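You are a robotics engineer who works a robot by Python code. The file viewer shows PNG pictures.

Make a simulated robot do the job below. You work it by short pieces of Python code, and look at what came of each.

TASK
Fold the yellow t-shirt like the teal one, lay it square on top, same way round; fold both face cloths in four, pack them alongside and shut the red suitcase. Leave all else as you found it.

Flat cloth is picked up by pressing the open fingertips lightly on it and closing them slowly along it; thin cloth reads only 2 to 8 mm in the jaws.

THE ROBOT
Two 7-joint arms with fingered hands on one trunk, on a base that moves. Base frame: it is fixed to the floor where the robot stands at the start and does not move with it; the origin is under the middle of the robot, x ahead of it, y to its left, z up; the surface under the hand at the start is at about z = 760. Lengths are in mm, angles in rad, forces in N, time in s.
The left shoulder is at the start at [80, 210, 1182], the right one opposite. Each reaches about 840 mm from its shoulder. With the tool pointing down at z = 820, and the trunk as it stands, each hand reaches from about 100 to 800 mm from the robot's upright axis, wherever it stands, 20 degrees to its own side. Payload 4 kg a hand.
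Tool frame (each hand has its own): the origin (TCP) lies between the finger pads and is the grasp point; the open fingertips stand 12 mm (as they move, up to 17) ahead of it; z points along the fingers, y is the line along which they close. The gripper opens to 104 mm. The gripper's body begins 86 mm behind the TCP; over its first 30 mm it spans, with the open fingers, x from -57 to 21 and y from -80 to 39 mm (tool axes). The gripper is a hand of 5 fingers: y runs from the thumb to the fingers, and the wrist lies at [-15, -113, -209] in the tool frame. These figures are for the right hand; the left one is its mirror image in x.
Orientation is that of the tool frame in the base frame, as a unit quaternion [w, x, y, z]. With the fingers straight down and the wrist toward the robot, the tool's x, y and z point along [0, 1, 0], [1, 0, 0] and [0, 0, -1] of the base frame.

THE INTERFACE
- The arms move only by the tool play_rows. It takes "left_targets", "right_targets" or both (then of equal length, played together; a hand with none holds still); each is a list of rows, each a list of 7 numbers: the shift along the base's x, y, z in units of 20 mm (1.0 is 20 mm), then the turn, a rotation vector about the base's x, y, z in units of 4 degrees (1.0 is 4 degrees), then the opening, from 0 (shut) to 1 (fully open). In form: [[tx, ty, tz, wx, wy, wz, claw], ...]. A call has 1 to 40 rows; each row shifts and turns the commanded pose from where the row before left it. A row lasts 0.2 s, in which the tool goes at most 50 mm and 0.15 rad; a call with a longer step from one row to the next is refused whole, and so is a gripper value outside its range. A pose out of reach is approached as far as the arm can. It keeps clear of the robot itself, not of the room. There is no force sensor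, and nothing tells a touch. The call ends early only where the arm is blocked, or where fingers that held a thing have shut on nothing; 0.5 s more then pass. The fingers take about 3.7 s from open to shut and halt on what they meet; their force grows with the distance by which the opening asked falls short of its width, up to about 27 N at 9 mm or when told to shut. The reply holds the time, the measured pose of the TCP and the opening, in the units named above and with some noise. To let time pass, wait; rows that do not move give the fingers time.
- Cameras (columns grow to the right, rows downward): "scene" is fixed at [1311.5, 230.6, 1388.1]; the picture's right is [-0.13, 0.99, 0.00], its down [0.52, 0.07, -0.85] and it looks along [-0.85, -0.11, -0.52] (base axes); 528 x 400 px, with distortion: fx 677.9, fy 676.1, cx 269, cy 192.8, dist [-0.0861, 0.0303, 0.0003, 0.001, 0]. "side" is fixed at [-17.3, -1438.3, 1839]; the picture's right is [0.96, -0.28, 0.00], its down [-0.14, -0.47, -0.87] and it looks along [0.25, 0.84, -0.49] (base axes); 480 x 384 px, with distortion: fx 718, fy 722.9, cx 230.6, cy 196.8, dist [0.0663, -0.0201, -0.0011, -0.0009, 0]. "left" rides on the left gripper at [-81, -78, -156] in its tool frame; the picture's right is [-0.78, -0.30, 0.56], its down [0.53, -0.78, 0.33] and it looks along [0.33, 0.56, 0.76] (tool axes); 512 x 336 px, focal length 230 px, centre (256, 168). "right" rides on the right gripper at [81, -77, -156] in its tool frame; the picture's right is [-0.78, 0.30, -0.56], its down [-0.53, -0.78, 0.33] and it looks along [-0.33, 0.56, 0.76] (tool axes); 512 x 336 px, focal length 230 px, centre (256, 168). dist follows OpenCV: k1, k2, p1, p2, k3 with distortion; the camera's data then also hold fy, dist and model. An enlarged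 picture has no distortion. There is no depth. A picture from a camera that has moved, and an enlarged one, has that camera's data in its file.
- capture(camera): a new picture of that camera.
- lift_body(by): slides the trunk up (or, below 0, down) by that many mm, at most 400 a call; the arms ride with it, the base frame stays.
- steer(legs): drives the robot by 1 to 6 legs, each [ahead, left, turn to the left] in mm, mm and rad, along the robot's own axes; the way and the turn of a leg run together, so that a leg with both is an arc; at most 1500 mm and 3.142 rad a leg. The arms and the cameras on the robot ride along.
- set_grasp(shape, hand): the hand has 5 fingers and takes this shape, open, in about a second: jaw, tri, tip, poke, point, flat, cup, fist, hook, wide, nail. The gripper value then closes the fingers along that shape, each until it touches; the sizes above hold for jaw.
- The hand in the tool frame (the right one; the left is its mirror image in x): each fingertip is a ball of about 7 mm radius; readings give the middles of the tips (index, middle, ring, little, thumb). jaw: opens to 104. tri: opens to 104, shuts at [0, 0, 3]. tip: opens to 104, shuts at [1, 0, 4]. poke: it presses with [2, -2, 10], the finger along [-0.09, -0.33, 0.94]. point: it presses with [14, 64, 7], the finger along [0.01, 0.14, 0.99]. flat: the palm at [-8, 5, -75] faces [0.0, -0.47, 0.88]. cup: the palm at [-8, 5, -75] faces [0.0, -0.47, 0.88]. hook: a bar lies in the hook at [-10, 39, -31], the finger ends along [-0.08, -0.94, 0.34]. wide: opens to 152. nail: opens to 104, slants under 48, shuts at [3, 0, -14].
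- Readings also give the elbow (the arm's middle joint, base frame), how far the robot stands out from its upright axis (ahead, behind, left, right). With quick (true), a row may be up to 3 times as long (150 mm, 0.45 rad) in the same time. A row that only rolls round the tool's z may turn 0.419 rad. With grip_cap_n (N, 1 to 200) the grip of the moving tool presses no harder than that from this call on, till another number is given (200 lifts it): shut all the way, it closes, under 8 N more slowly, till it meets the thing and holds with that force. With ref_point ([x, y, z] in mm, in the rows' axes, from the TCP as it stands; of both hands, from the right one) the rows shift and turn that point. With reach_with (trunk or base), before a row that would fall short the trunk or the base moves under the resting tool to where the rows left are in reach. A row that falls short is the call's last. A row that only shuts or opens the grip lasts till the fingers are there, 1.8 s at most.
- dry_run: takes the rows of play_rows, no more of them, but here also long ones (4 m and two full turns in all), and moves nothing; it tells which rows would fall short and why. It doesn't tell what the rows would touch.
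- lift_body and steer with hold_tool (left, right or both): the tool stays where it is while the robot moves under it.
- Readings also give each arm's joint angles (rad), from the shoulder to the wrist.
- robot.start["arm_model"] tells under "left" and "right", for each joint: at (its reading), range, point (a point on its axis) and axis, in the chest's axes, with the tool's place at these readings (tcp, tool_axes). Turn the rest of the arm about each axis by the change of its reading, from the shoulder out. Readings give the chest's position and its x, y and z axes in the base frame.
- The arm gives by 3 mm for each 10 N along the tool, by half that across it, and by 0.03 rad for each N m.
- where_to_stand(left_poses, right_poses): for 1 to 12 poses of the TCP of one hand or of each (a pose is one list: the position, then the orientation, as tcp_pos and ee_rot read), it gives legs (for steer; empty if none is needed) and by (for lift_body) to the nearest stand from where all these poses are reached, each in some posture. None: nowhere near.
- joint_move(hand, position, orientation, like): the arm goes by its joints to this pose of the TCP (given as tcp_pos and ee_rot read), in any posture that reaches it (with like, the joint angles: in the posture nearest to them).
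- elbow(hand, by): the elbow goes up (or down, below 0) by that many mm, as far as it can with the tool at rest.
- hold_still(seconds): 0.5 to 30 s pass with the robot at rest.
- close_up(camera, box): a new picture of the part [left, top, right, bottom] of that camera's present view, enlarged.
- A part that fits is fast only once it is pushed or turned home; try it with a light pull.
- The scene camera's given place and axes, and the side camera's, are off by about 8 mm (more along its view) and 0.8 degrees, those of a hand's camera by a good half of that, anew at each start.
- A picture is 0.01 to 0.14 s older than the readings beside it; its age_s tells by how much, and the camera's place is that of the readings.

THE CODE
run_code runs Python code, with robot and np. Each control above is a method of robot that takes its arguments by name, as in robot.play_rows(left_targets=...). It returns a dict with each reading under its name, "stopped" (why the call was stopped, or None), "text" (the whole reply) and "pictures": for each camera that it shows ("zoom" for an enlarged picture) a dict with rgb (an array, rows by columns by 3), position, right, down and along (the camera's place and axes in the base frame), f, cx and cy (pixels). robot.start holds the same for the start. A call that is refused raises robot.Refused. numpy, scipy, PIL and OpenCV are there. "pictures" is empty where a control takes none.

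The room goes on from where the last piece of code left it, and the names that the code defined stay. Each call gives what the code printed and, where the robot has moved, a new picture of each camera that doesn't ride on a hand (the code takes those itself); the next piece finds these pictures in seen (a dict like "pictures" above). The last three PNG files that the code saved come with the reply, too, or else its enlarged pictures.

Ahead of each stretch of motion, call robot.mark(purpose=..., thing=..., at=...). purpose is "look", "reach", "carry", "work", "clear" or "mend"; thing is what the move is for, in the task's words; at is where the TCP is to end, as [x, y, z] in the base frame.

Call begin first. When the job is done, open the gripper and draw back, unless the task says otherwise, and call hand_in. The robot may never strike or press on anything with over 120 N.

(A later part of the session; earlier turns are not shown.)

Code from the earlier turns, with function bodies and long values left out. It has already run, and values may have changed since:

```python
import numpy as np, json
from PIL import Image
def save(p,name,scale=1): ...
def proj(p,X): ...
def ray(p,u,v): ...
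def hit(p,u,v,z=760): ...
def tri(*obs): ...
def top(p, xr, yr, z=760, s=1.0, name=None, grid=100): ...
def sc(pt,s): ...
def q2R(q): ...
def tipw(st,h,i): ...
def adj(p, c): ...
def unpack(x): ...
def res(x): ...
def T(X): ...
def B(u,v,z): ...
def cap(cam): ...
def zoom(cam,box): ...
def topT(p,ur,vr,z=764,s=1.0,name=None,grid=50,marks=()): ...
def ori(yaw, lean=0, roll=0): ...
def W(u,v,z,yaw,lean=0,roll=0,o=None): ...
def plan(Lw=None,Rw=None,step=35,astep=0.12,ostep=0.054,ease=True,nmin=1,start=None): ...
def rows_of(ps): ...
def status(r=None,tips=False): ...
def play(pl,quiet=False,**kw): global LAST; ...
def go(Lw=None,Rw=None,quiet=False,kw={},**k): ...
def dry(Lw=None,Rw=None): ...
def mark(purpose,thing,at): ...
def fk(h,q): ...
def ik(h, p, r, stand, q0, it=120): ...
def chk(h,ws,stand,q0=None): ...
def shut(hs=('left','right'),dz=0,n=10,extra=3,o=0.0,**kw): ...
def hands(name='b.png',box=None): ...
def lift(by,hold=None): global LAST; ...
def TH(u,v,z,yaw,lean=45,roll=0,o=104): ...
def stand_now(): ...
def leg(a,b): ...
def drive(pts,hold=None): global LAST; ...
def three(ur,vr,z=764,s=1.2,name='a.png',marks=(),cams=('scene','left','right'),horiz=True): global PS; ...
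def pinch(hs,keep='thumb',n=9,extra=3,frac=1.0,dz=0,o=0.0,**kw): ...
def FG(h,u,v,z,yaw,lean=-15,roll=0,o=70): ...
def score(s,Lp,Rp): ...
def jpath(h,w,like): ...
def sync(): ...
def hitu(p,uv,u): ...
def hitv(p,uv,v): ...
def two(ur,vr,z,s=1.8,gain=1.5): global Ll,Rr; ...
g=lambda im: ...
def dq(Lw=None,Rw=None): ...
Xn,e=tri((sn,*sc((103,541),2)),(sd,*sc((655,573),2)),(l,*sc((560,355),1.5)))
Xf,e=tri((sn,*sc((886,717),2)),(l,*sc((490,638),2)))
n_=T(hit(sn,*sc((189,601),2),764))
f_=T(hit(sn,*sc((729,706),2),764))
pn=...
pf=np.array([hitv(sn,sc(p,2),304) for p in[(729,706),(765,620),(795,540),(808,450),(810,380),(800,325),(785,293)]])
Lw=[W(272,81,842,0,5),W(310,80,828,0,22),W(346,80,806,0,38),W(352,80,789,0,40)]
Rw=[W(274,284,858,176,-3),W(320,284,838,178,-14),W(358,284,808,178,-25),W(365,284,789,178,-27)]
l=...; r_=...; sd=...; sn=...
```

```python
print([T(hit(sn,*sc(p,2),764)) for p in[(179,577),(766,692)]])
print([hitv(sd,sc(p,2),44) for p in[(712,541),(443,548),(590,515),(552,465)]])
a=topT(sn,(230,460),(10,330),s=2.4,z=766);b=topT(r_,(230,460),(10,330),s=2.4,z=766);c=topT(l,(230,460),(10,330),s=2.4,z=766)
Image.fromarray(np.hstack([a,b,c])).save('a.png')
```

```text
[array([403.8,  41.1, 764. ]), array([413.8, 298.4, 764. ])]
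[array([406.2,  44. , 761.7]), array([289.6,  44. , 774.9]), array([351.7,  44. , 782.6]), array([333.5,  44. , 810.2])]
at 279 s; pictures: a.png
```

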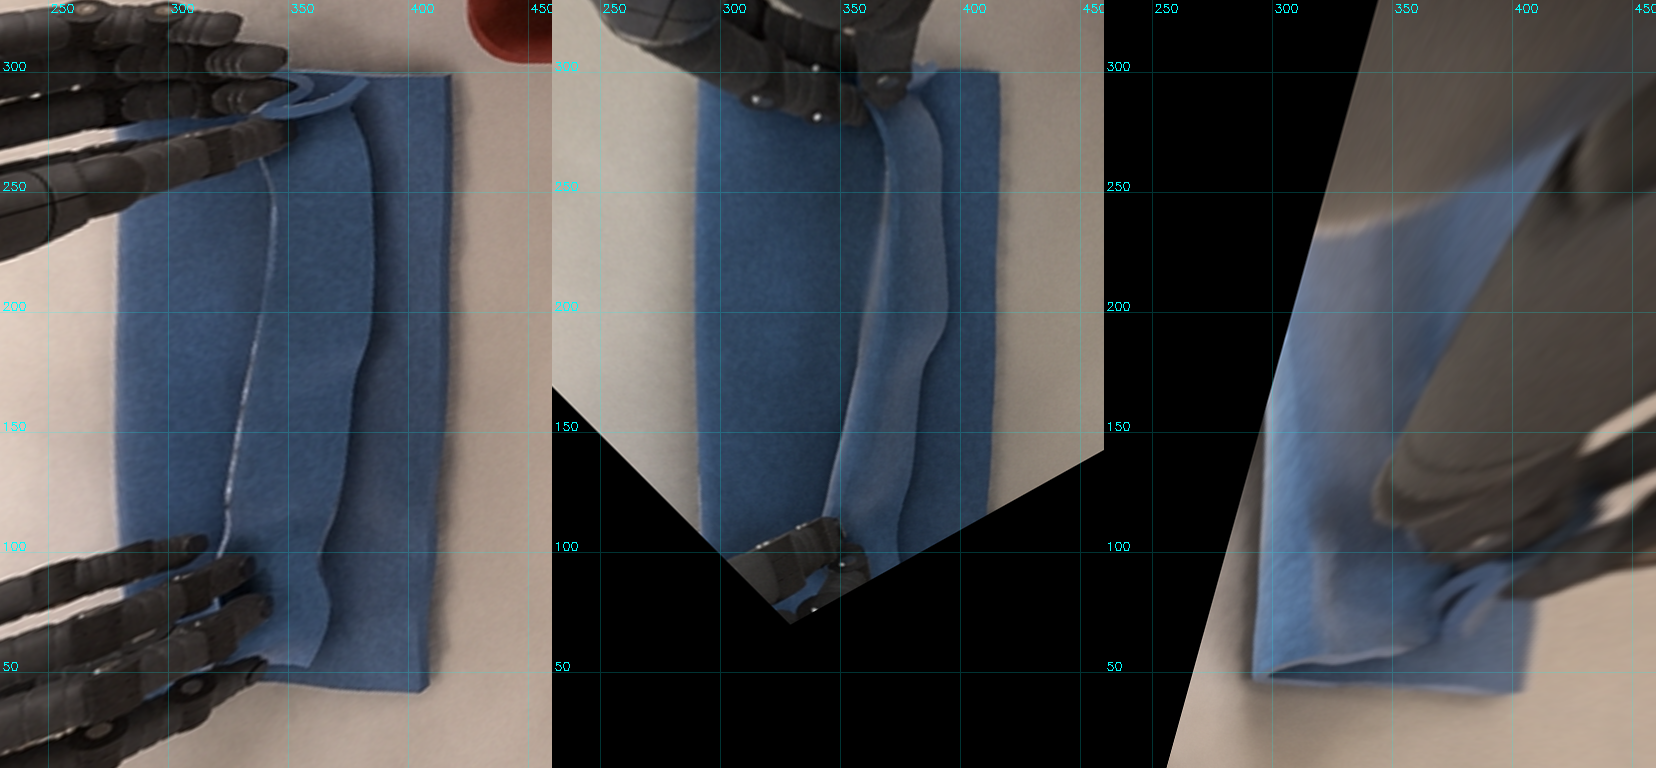

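```python
go([W(318,78,826,0,28),W(300,78,832,0,25)],[W(360,284,798,178,-27),W(356,284,800,178,-27)],step=12,quiet=True)
sd=zoom('side',[240,220,400,320]);save(sd,'c.png',2)
sn=zoom('scene',[0,180,330,400]);l=cap('left');r_=cap('right')
a=topT(sn,(230,460),(10,330),s=2.2,z=766);b=topT(r_,(230,460),(10,330),s=2.2,z=772);c=topT(l,(230,460),(10,330),s=2.2,z=772)
Image.fromarray(np.hstack([a,b,c])).save('a.png')
```

```text
at 281 s; pictures: scene, side, c.png, a.png
```

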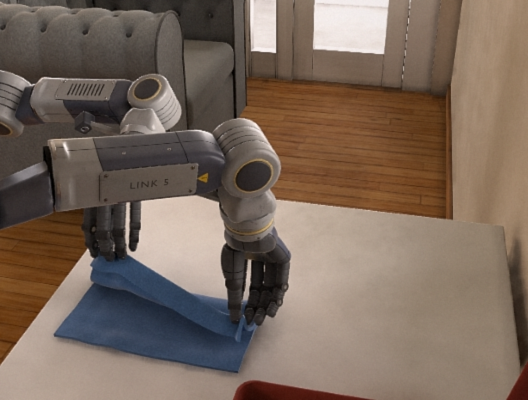

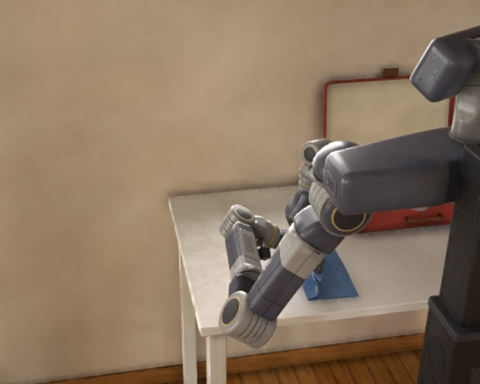

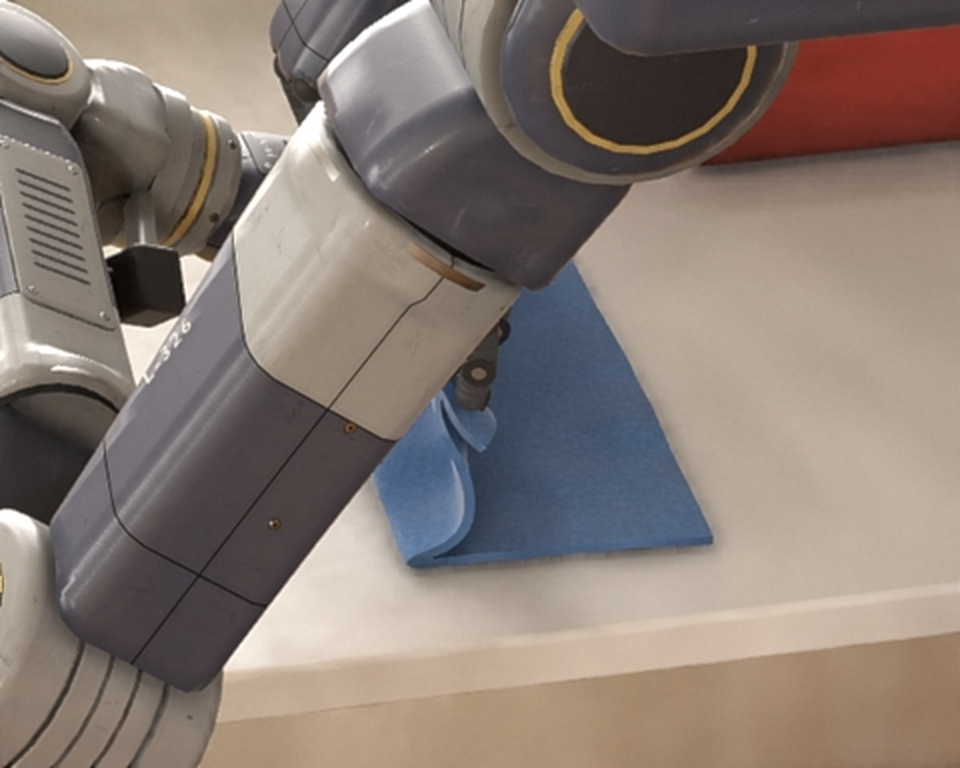

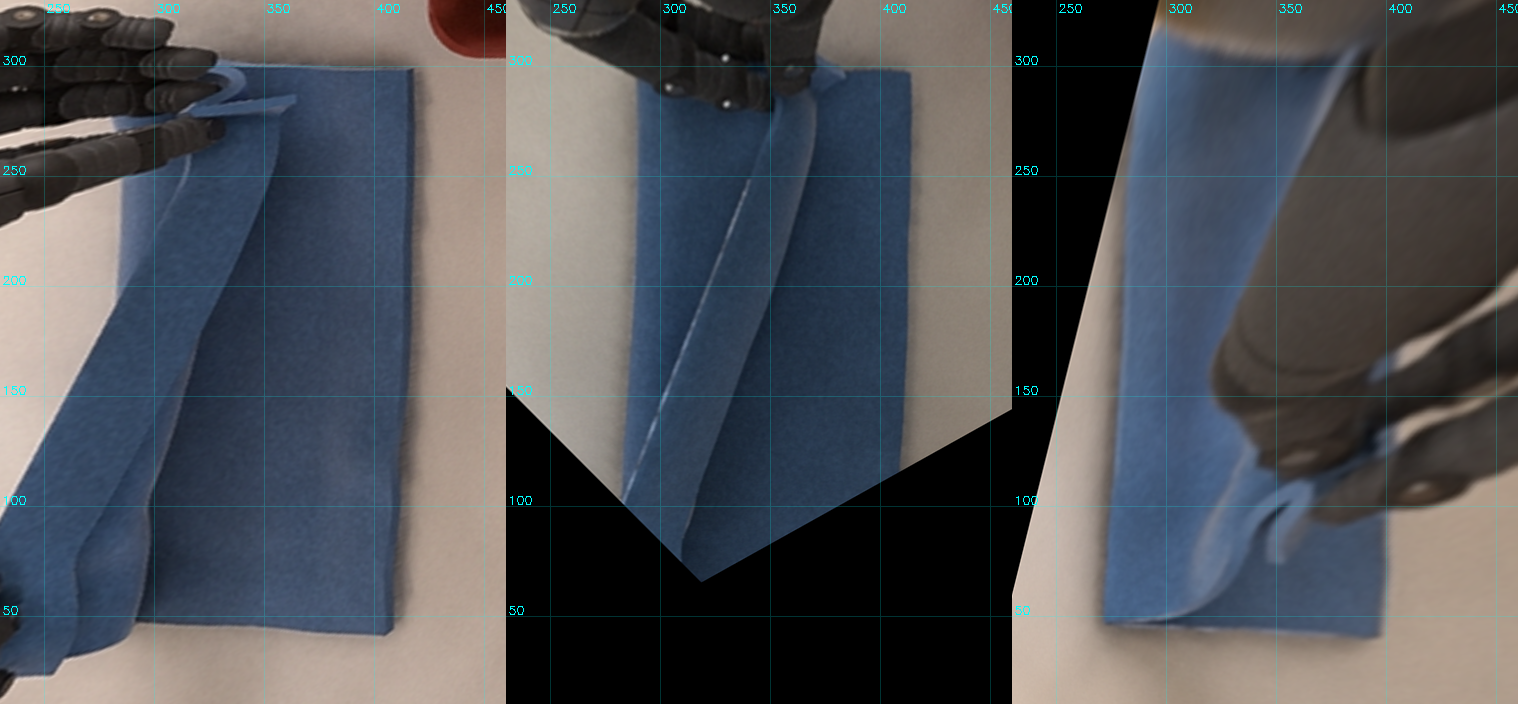

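```python
go([W(322,78,812,0,35),W(334,78,790,0,40)],[W(360,284,795,178,-27),W(363,284,788,178,-27)],step=12,quiet=True)
go([W(338,78,794,0,35,o=26),W(340,80,822,0,20,o=44),W(335,85,850,10,5,o=50)],[W(370,284,792,178,-22,o=26),W(374,284,822,176,-12,o=44),W(380,280,855,170,0,o=50)],step=16)
sd=zoom('side',[240,220,400,320]);save(sd,'c.png',2)
sn=zoom('scene',[0,180,330,400]);l=cap('left');r_=cap('right');save(sn,'b.png',2)
a=topT(sn,(230,460),(10,330),s=2.2,z=768);b=topT(r_,(230,460),(10,330),s=2.2,z=768);c=topT(l,(230,460),(10,330),s=2.2,z=768)
Image.fromarray(np.hstack([a,b,c])).save('a.png')
```

```text
left T [333.9  86.1 850.4] err [-1.   1.2  0.4] ang 0.4 w 49.6 elbowT [  50.6 -163.1  947. ] q [ 1.34  0.73 -1.57  1.98  1.34 -1.38 -0.85]
right T [380.2 280.3 856.3] err [0.3 0.3 1.3] ang 0.3 w 49.2 elbowT [609.1  16.3 961. ] q [-0.3   0.87 -0.12  1.    0.63 -1.49 -0.93]
t 286.0 stopped None base [720.7, -457.6, 1.483] chest [717.1, -454.8, 1169.6]
at 286 s; pictures: scene, side, c.png, b.png, a.png
```

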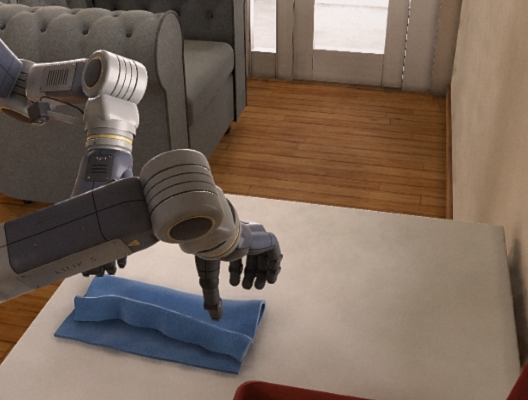

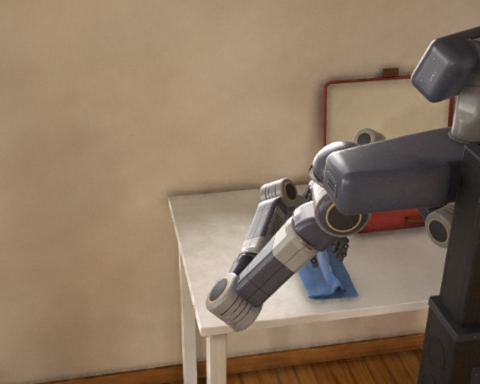

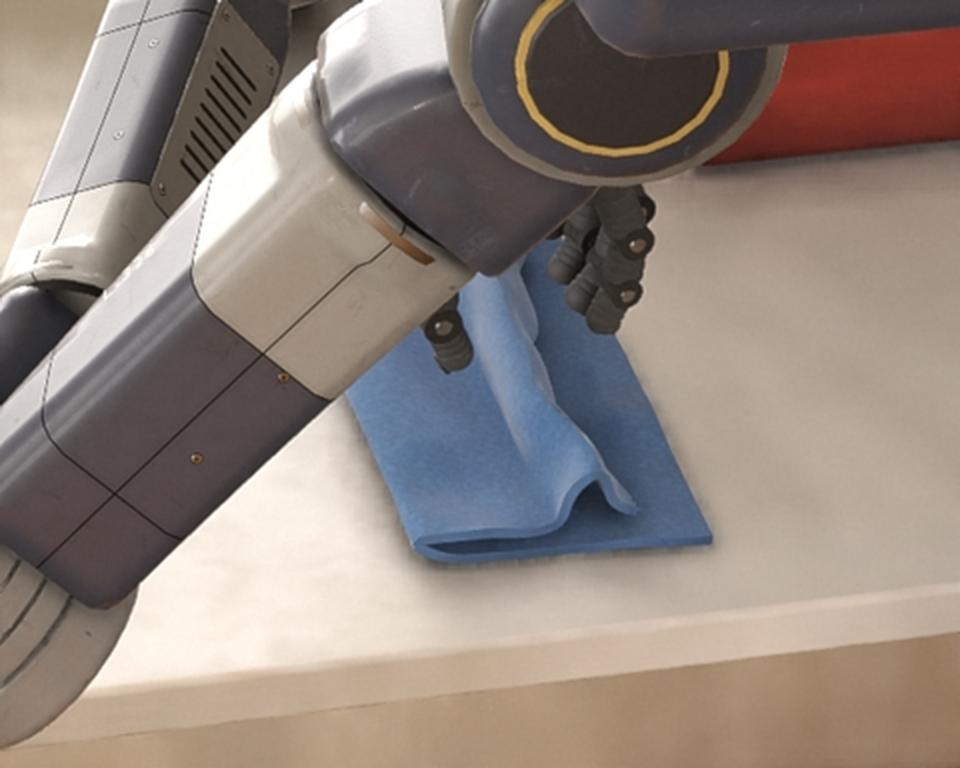

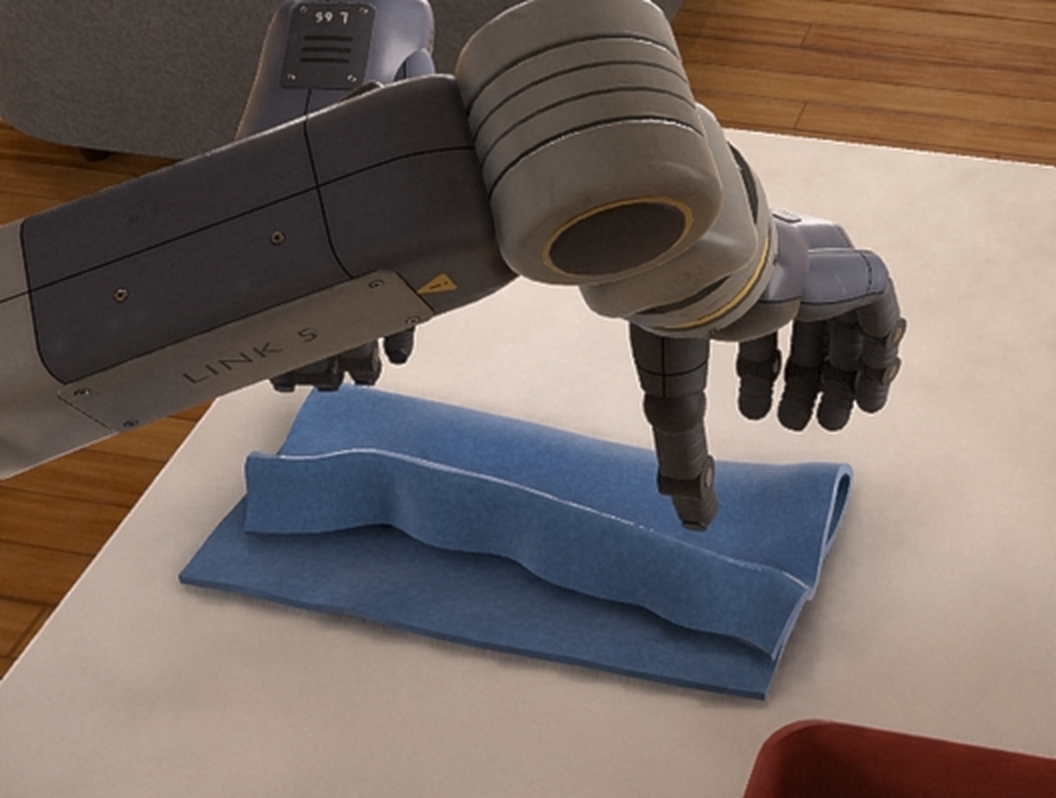

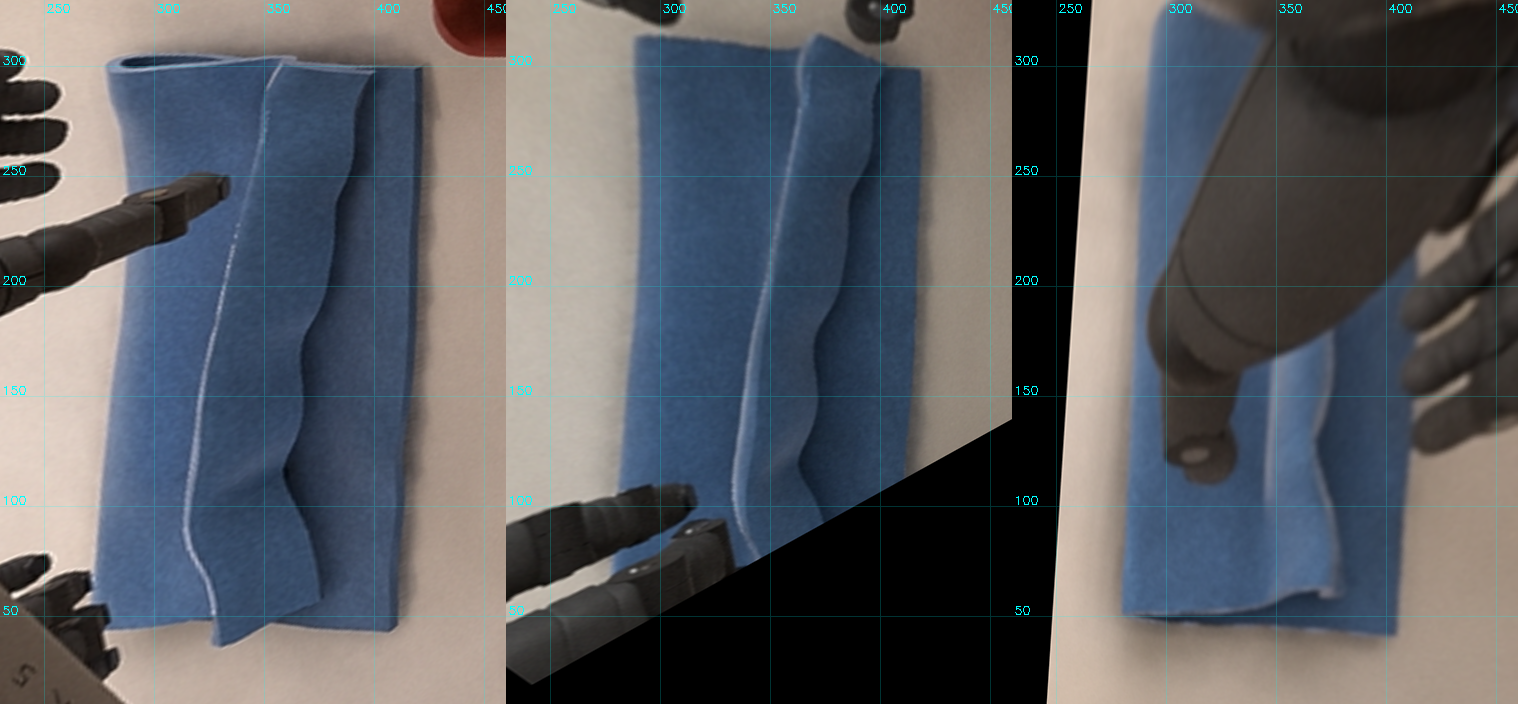

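```python
mark('work','blue face cloth (smooth the crease)',B(352,88,774))
go([W(334,88,810,6,0,o=48),W(333,87,773,6,0,o=48)],[W(349,244,815,174,0,o=48),W(348,244,773,174,0,o=48)],step=16)
go([W(352,88,773,3,0,o=86)],[W(365,243,773,176,0,o=82)],step=2.4,ostep=0.04,ease=False)
go([W(352,90,840,8,0,o=80)],[W(367,246,840,172,0,o=78)],step=25,quiet=True)
def view3(ur=(230,460),vr=(10,330),z=768,s=2.2):
    global sn,sd,l,r_
    sd=zoom('side',[240,220,400,320]);save(sd,'c.png',2)
    sn=zoom('scene',[0,180,330,400]);l=cap('left');r_=cap('right');save(sn,'b.png',2)
    Image.fromarray(np.hstack([topT(p,ur,vr,s=s,z=z) for p in(sn,r_,l)])).save('a.png')
view3()
```

```text
left T [332.4  87.8 776.8] err [-0.5  0.9  3.8] ang 0.4 w 48.4 elbowT [  58.6 -162.4  941. ] q [ 1.33  0.69 -1.72  1.82  1.22 -1.29 -1.  ]
right T [348.1 243.9 777.5] err [ 0.1 -0.1  4.5] ang 0.4 w 48.0 elbowT [605.8 -15.1 936. ] q [-0.37  0.74 -0.14  0.94  0.65 -1.31 -1.02]
t 288.3 stopped None base [720.7, -457.6, 1.483] chest [717.3, -456.4, 1170.8]
left T [351.5  88.8 774.6] err [-0.4  0.9  1.6] ang 0.5 w 88.8 elbowT [  64.3 -146.8  939. ] q [ 1.24  0.68 -1.7   1.8   1.21 -1.29 -0.99]
right T [365.  243.9 776.7] err [0.  0.9 3.7] ang 0.4 w 82.8 elbowT [612.9 -15.5 933. ] q [-0.34  0.73 -0.14  0.96  0.66 -1.35 -1.08]
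t 290.8 stopped None base [720.7, -457.6, 1.483] chest [717.4, -455.6, 1170.5]
at 293 s; pictures: scene, side, c.png, b.png, a.png
```

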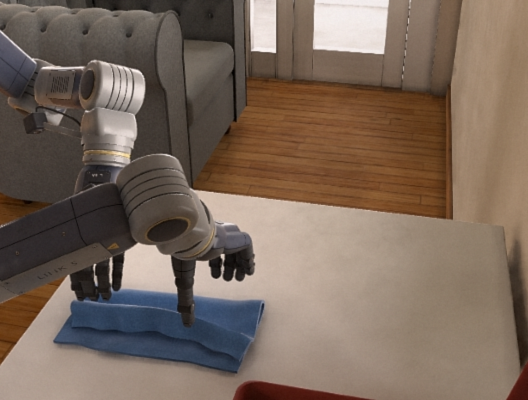

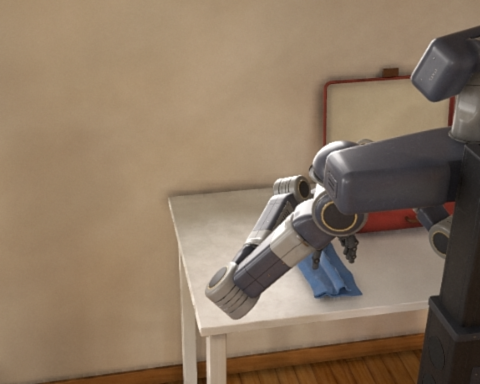

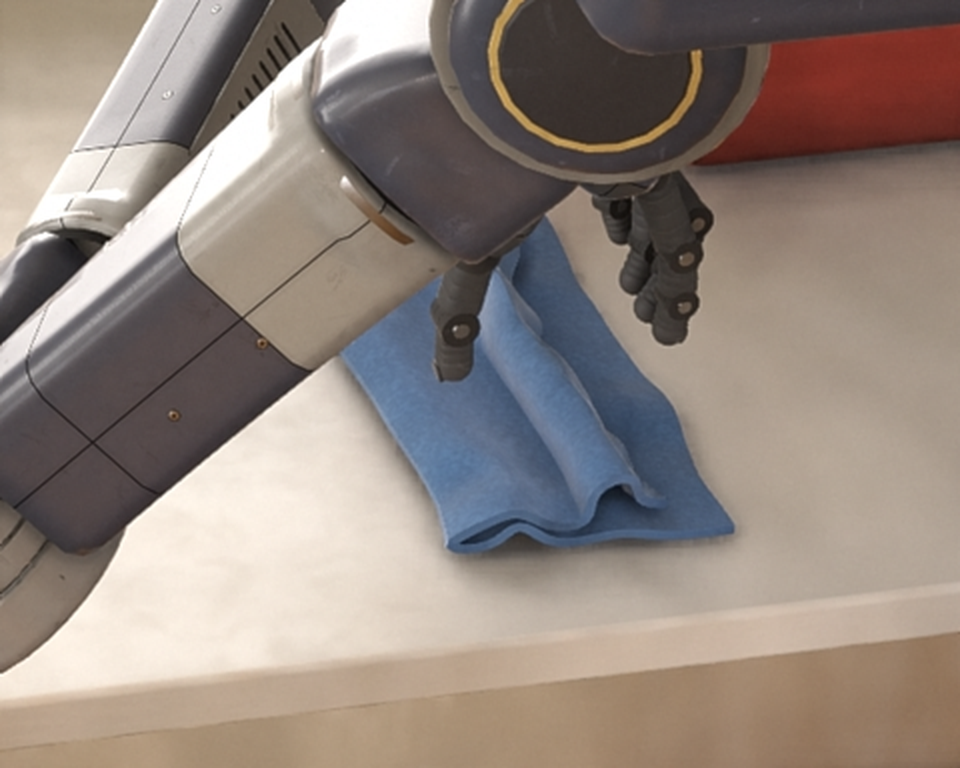

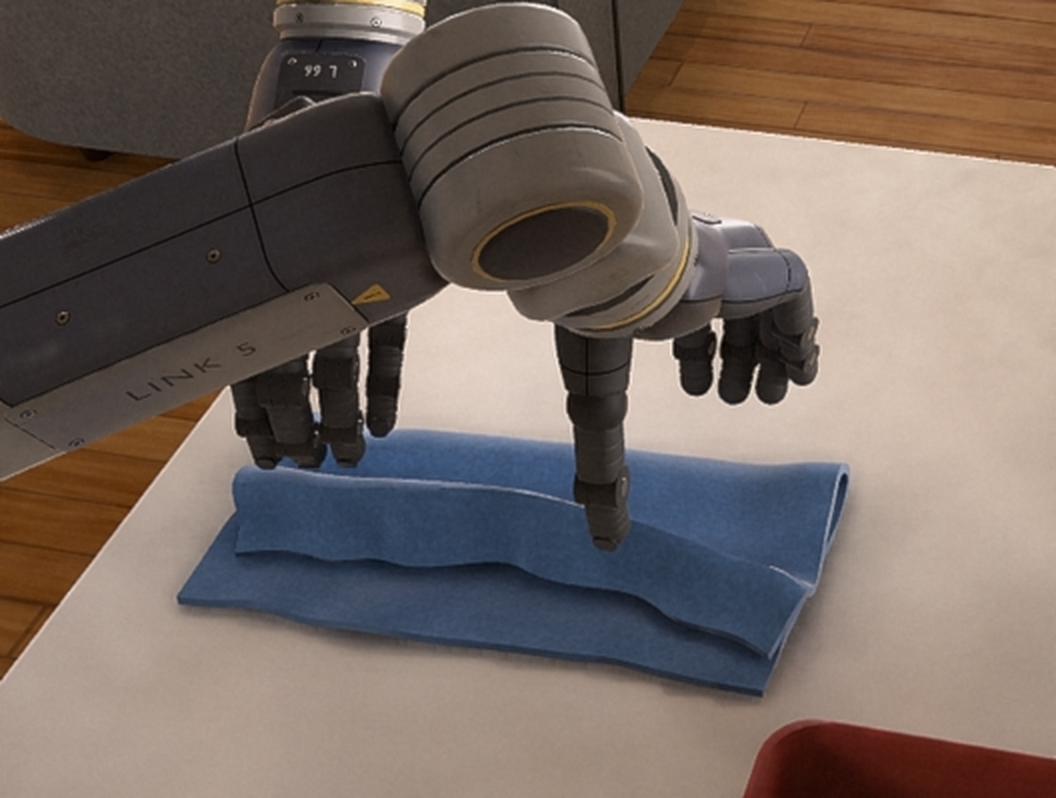

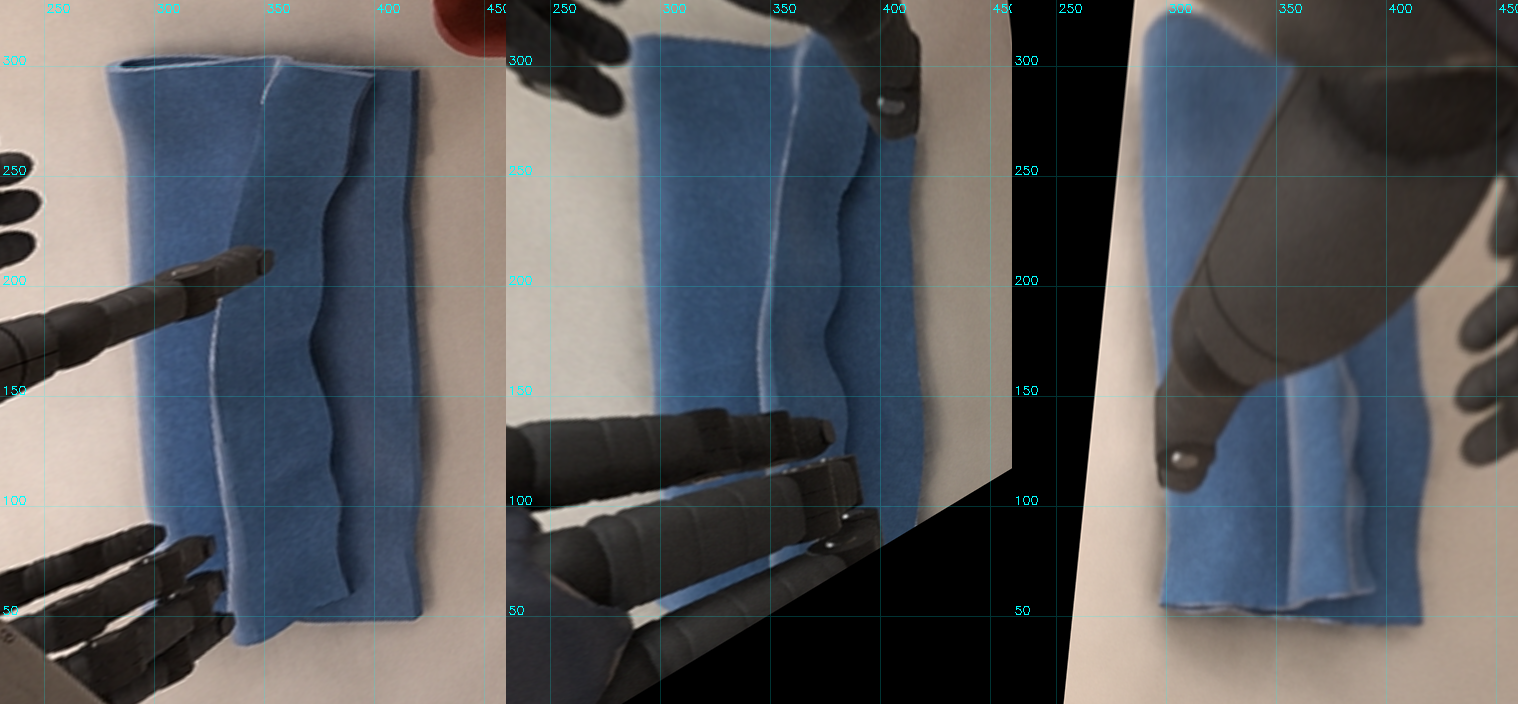

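```python
status(tips=True)
import inspect
```

```text
left T [351.3  90.6 840.3] err [-0.7  0.7  0.3] ang 0.2 w 82.0 elbowT [  54.7 -129.7  951. ] q [ 1.18  0.75 -1.55  1.95  1.24 -1.39 -0.76]
   tips [[-5.9, 47.1, 4.6], [11.1, 46.7, 4.1], [28.0, 48.1, 0.7], [42.6, 47.3, -14.9], [-0.1, -48.0, 2.6]] z [828.8, 829.3, 832.7, 848.2, 830.6]
right T [367.  246.4 841.5] err [-0.   0.4  1.5] ang 0.2 w 78.2 elbowT [610.   -5.7 942. ] q [-0.34  0.77 -0.14  1.11  0.63 -1.49 -0.91]
   tips [[6.3, 45.2, 4.2], [-10.6, 46.8, 3.7], [-27.2, 46.9, 0.4], [-41.7, 45.8, -14.1], [0.7, -47.7, 3.0]] z [830.4, 830.9, 834.1, 848.6, 831.4]
t 293.2 stopped None base [720.7, -457.6, 1.483] chest [717.2, -454.8, 1170.5]
at 293 s; pictures: none, as the robot has not moved
```

```python
view3()
full=cap('scene');fs=cap('side')
Image.fromarray(np.hstack([full['rgb'][:384],fs['rgb']])).resize((2016,768),Image.LANCZOS).save('c.png')
```

```text
at 293 s; pictures: b.png, a.png
```

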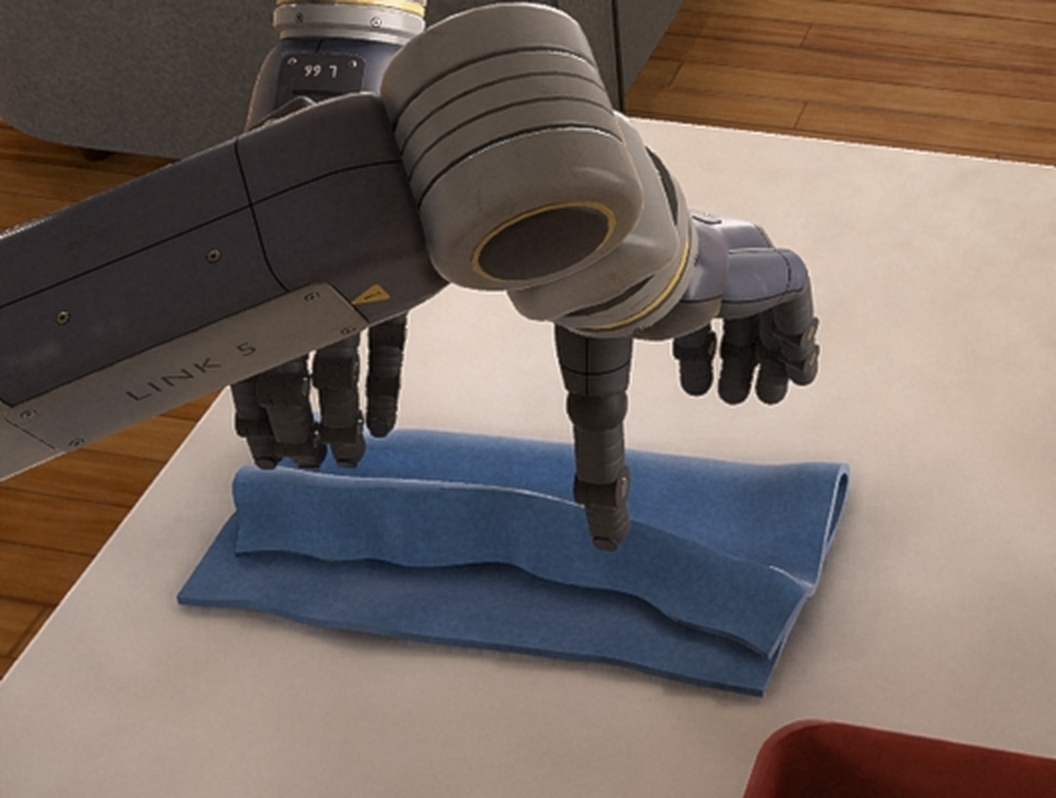

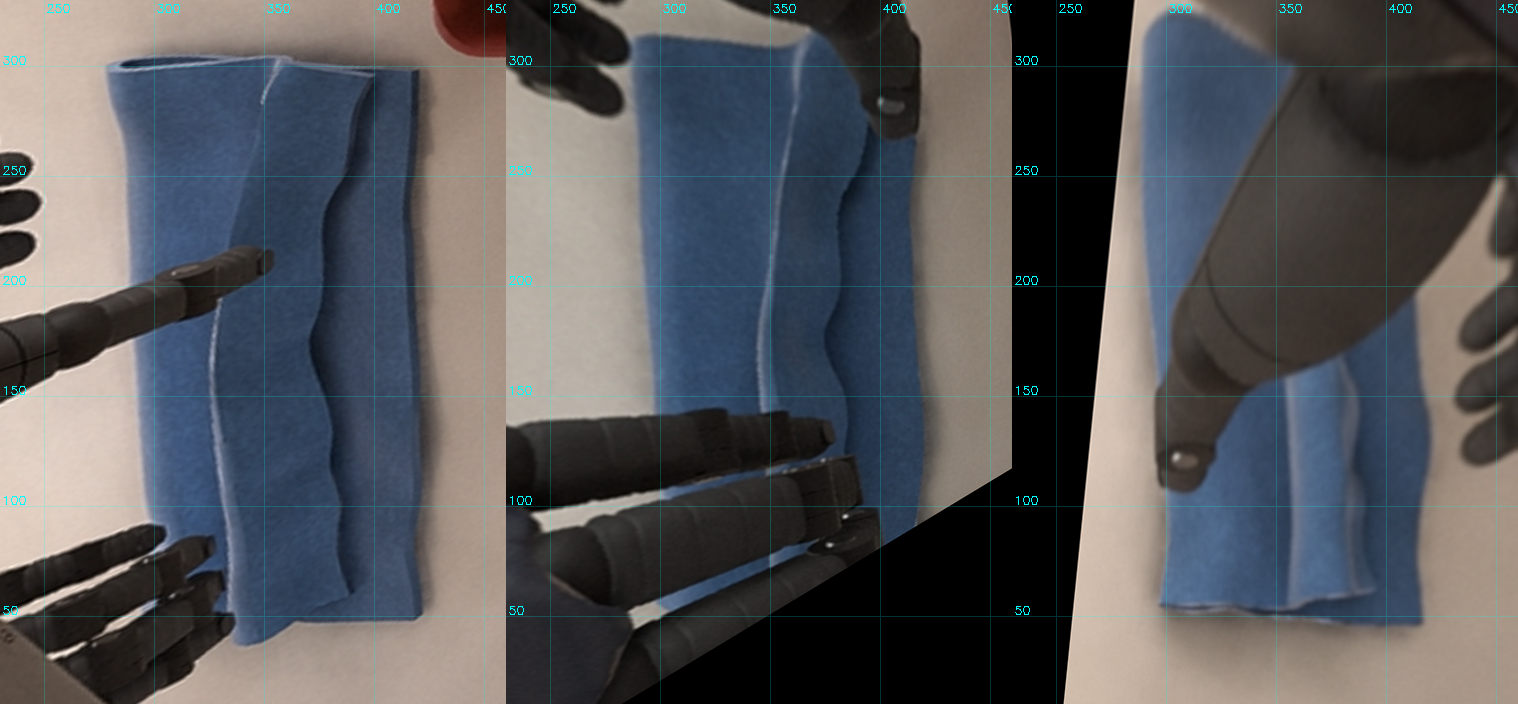

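```python
save(full,'a.png',2);save(fs,'b.png',2)
```

```text
at 293 s; pictures: a.png, b.png
```

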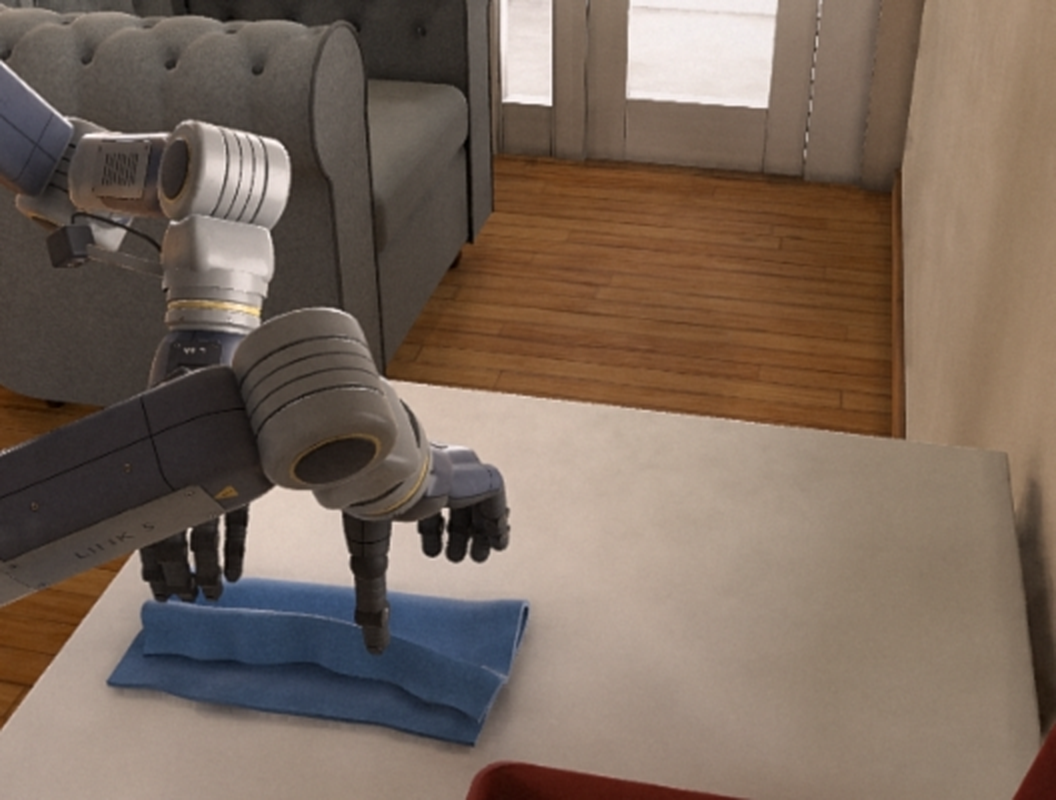

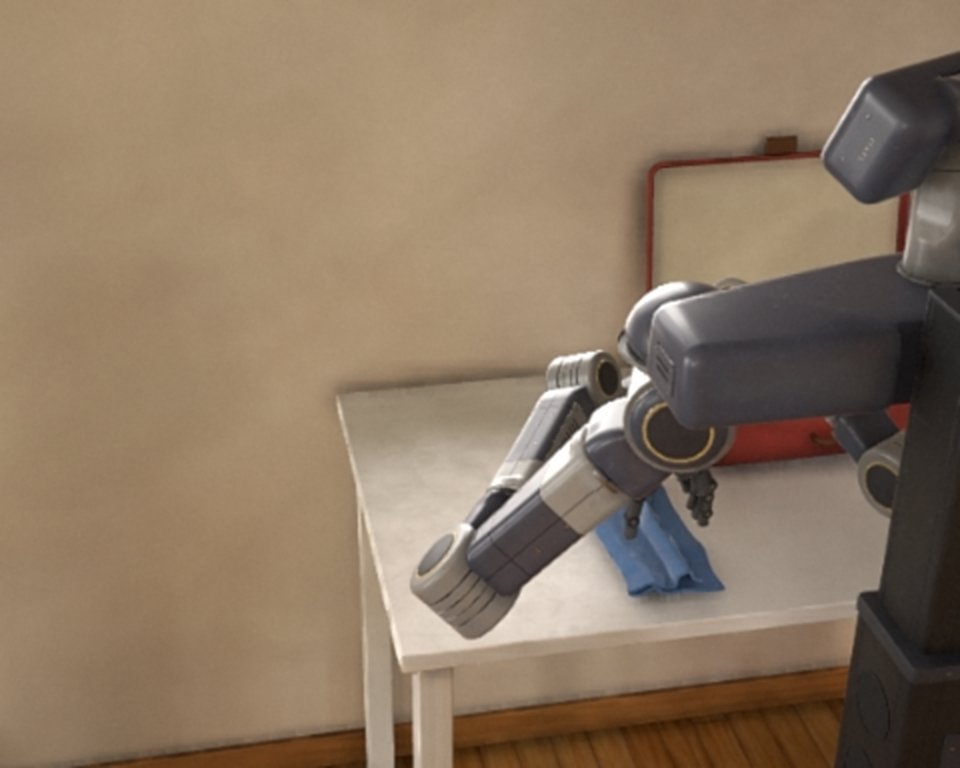

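```python
sd=zoom('side',[290,250,370,310]);save(sd,'a.png',2)
l=cap('left');r_=cap('right')
Image.fromarray(np.vstack([l['rgb'],r_['rgb']])).resize((896,1176),Image.LANCZOS).save('b.png')
print(T(l['position']),T(r_['position']),T(sd['position']),T(full['position']))
print(sd['rgb'].shape)
```

```text
[293.3   3.8 991. ] [435.2 156.5 999.2] [ -188.9 -1314.3  1840.3] [ 990.1  467.3 1389.3]
(384, 480, 3)
at 293 s; pictures: a.png, b.png
```

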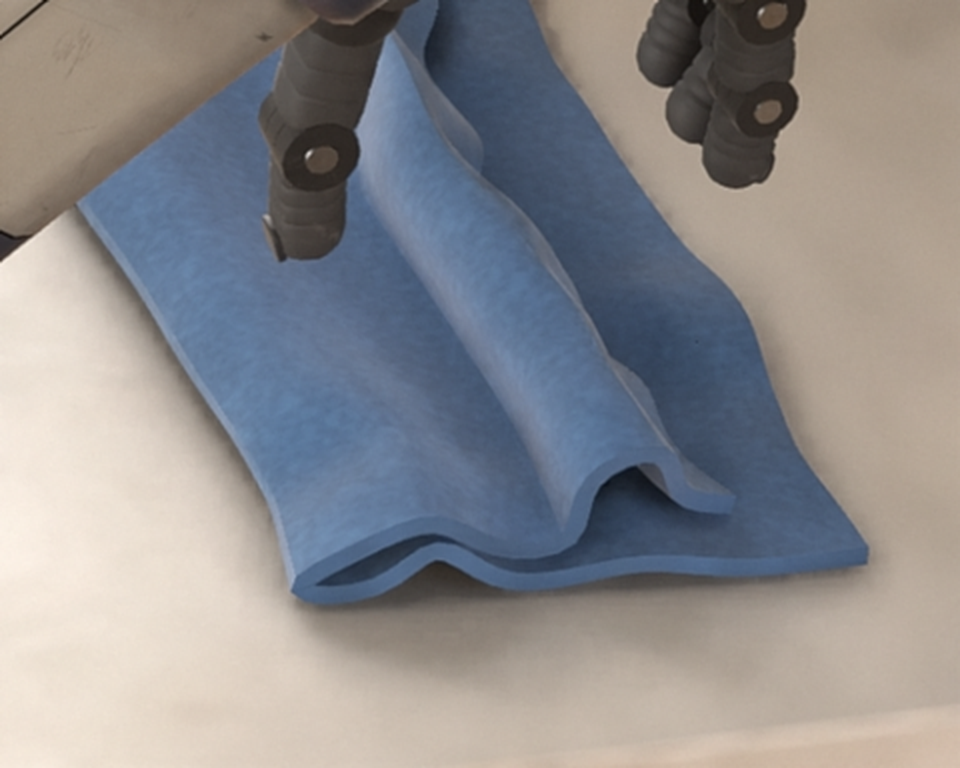

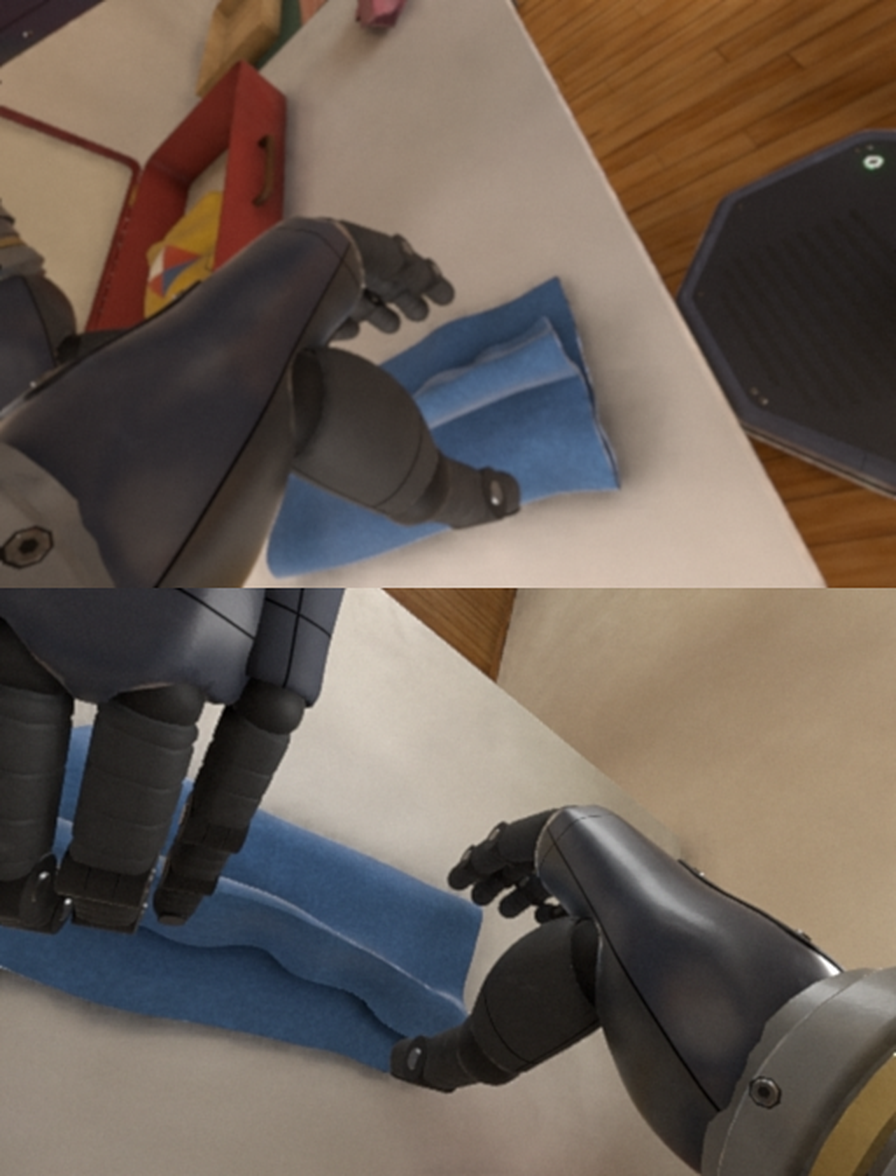

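```python
def ironL(u,v,zp,D,dz,yaw=2,roll=-3): return TH(u,v,zp,yaw,lean=np.degrees(np.arcsin((dz+1.7)/D)),roll=roll,o=D-14.5)
def ironR(u,v,zp,D,dz,yaw=178,roll=3): return FG('right',u,v,zp,yaw,lean=-np.degrees(np.arcsin((dz-1.4)/D)),roll=roll,o=D-14.5)
Lw=[ironL(312,86,815,45,3.5),ironL(307,85,790,29,3.5),ironL(307,85,770,29,3.5)]
Rw=[ironR(308,215,815,45,3.5),ironR(302,205,790,29,3.5),ironR(302,205,770,29,3.5)]
Ls=[ironL(307,85,770,D,3.5) for D in (50,80,114)]
Rs=[ironR(302,205,770,D,3.5) for D in (50,80,116)]
if dq(Lw+Ls,Rw+Rs):
    mark('reach','blue face cloth',Lw[-1][0])
    go(Lw,Rw,step=12,ostep=0.06)
    status(tips=True)
    sd=zoom('side',[290,250,370,310]);save(sd,'a.png',2)
    sn=zoom('scene',[0,180,330,400]);save(sn,'b.png',2)
```

```text
every row is in reach
left T [320.4  86.2 777.5] err [-0.6  0.6  2.6] ang 0.1 w 14.0 elbowT [  68.8 -175.5  932. ] q [ 1.38  0.65 -1.64  1.68  1.44 -1.4  -1.27]
right T [316.5 197.3 778.5] err [0.5 0.5 3. ] ang 0.3 w 14.0 elbowT [591.3 -20.4 937. ] q [-0.46  0.74 -0.2   0.97  0.62 -1.38 -0.91]
t 296.6 stopped None base [720.7, -457.6, 1.483] chest [717.0, -456.0, 1170.8]
left T [320.4  86.2 777.5] err [-0.6  0.6  2.6] ang 0.1 w 14.0 elbowT [  68.8 -175.5  932. ] q [ 1.38  0.65 -1.64  1.68  1.44 -1.4  -1.27]
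   tips [[-5.5, 14.2, 4.3], [10.8, 13.6, 4.0], [28.2, 14.9, 0.2], [42.6, 17.2, -11.9], [0.5, -13.9, 3.5]] z [769.1, 768.5, 771.5, 783.0, 764.5]
right T [316.5 197.3 778.5] err [0.5 0.5 3. ] ang 0.3 w 14.0 elbowT [591.3 -20.4 937. ] q [-0.46  0.74 -0.2   0.97  0.62 -1.38 -0.91]
   tips [[5.3, 12.4, 3.5], [-10.6, 13.4, 2.2], [-26.7, 14.1, -0.2], [-41.8, 17.4, -11.8], [0.2, -14.1, 2.7]] z [767.4, 767.8, 769.3, 779.9, 769.8]
t 296.6 stopped None base [720.7, -457.6, 1.483] chest [717.0, -456.0, 1170.8]
at 297 s; pictures: scene, side, a.png, b.png
```

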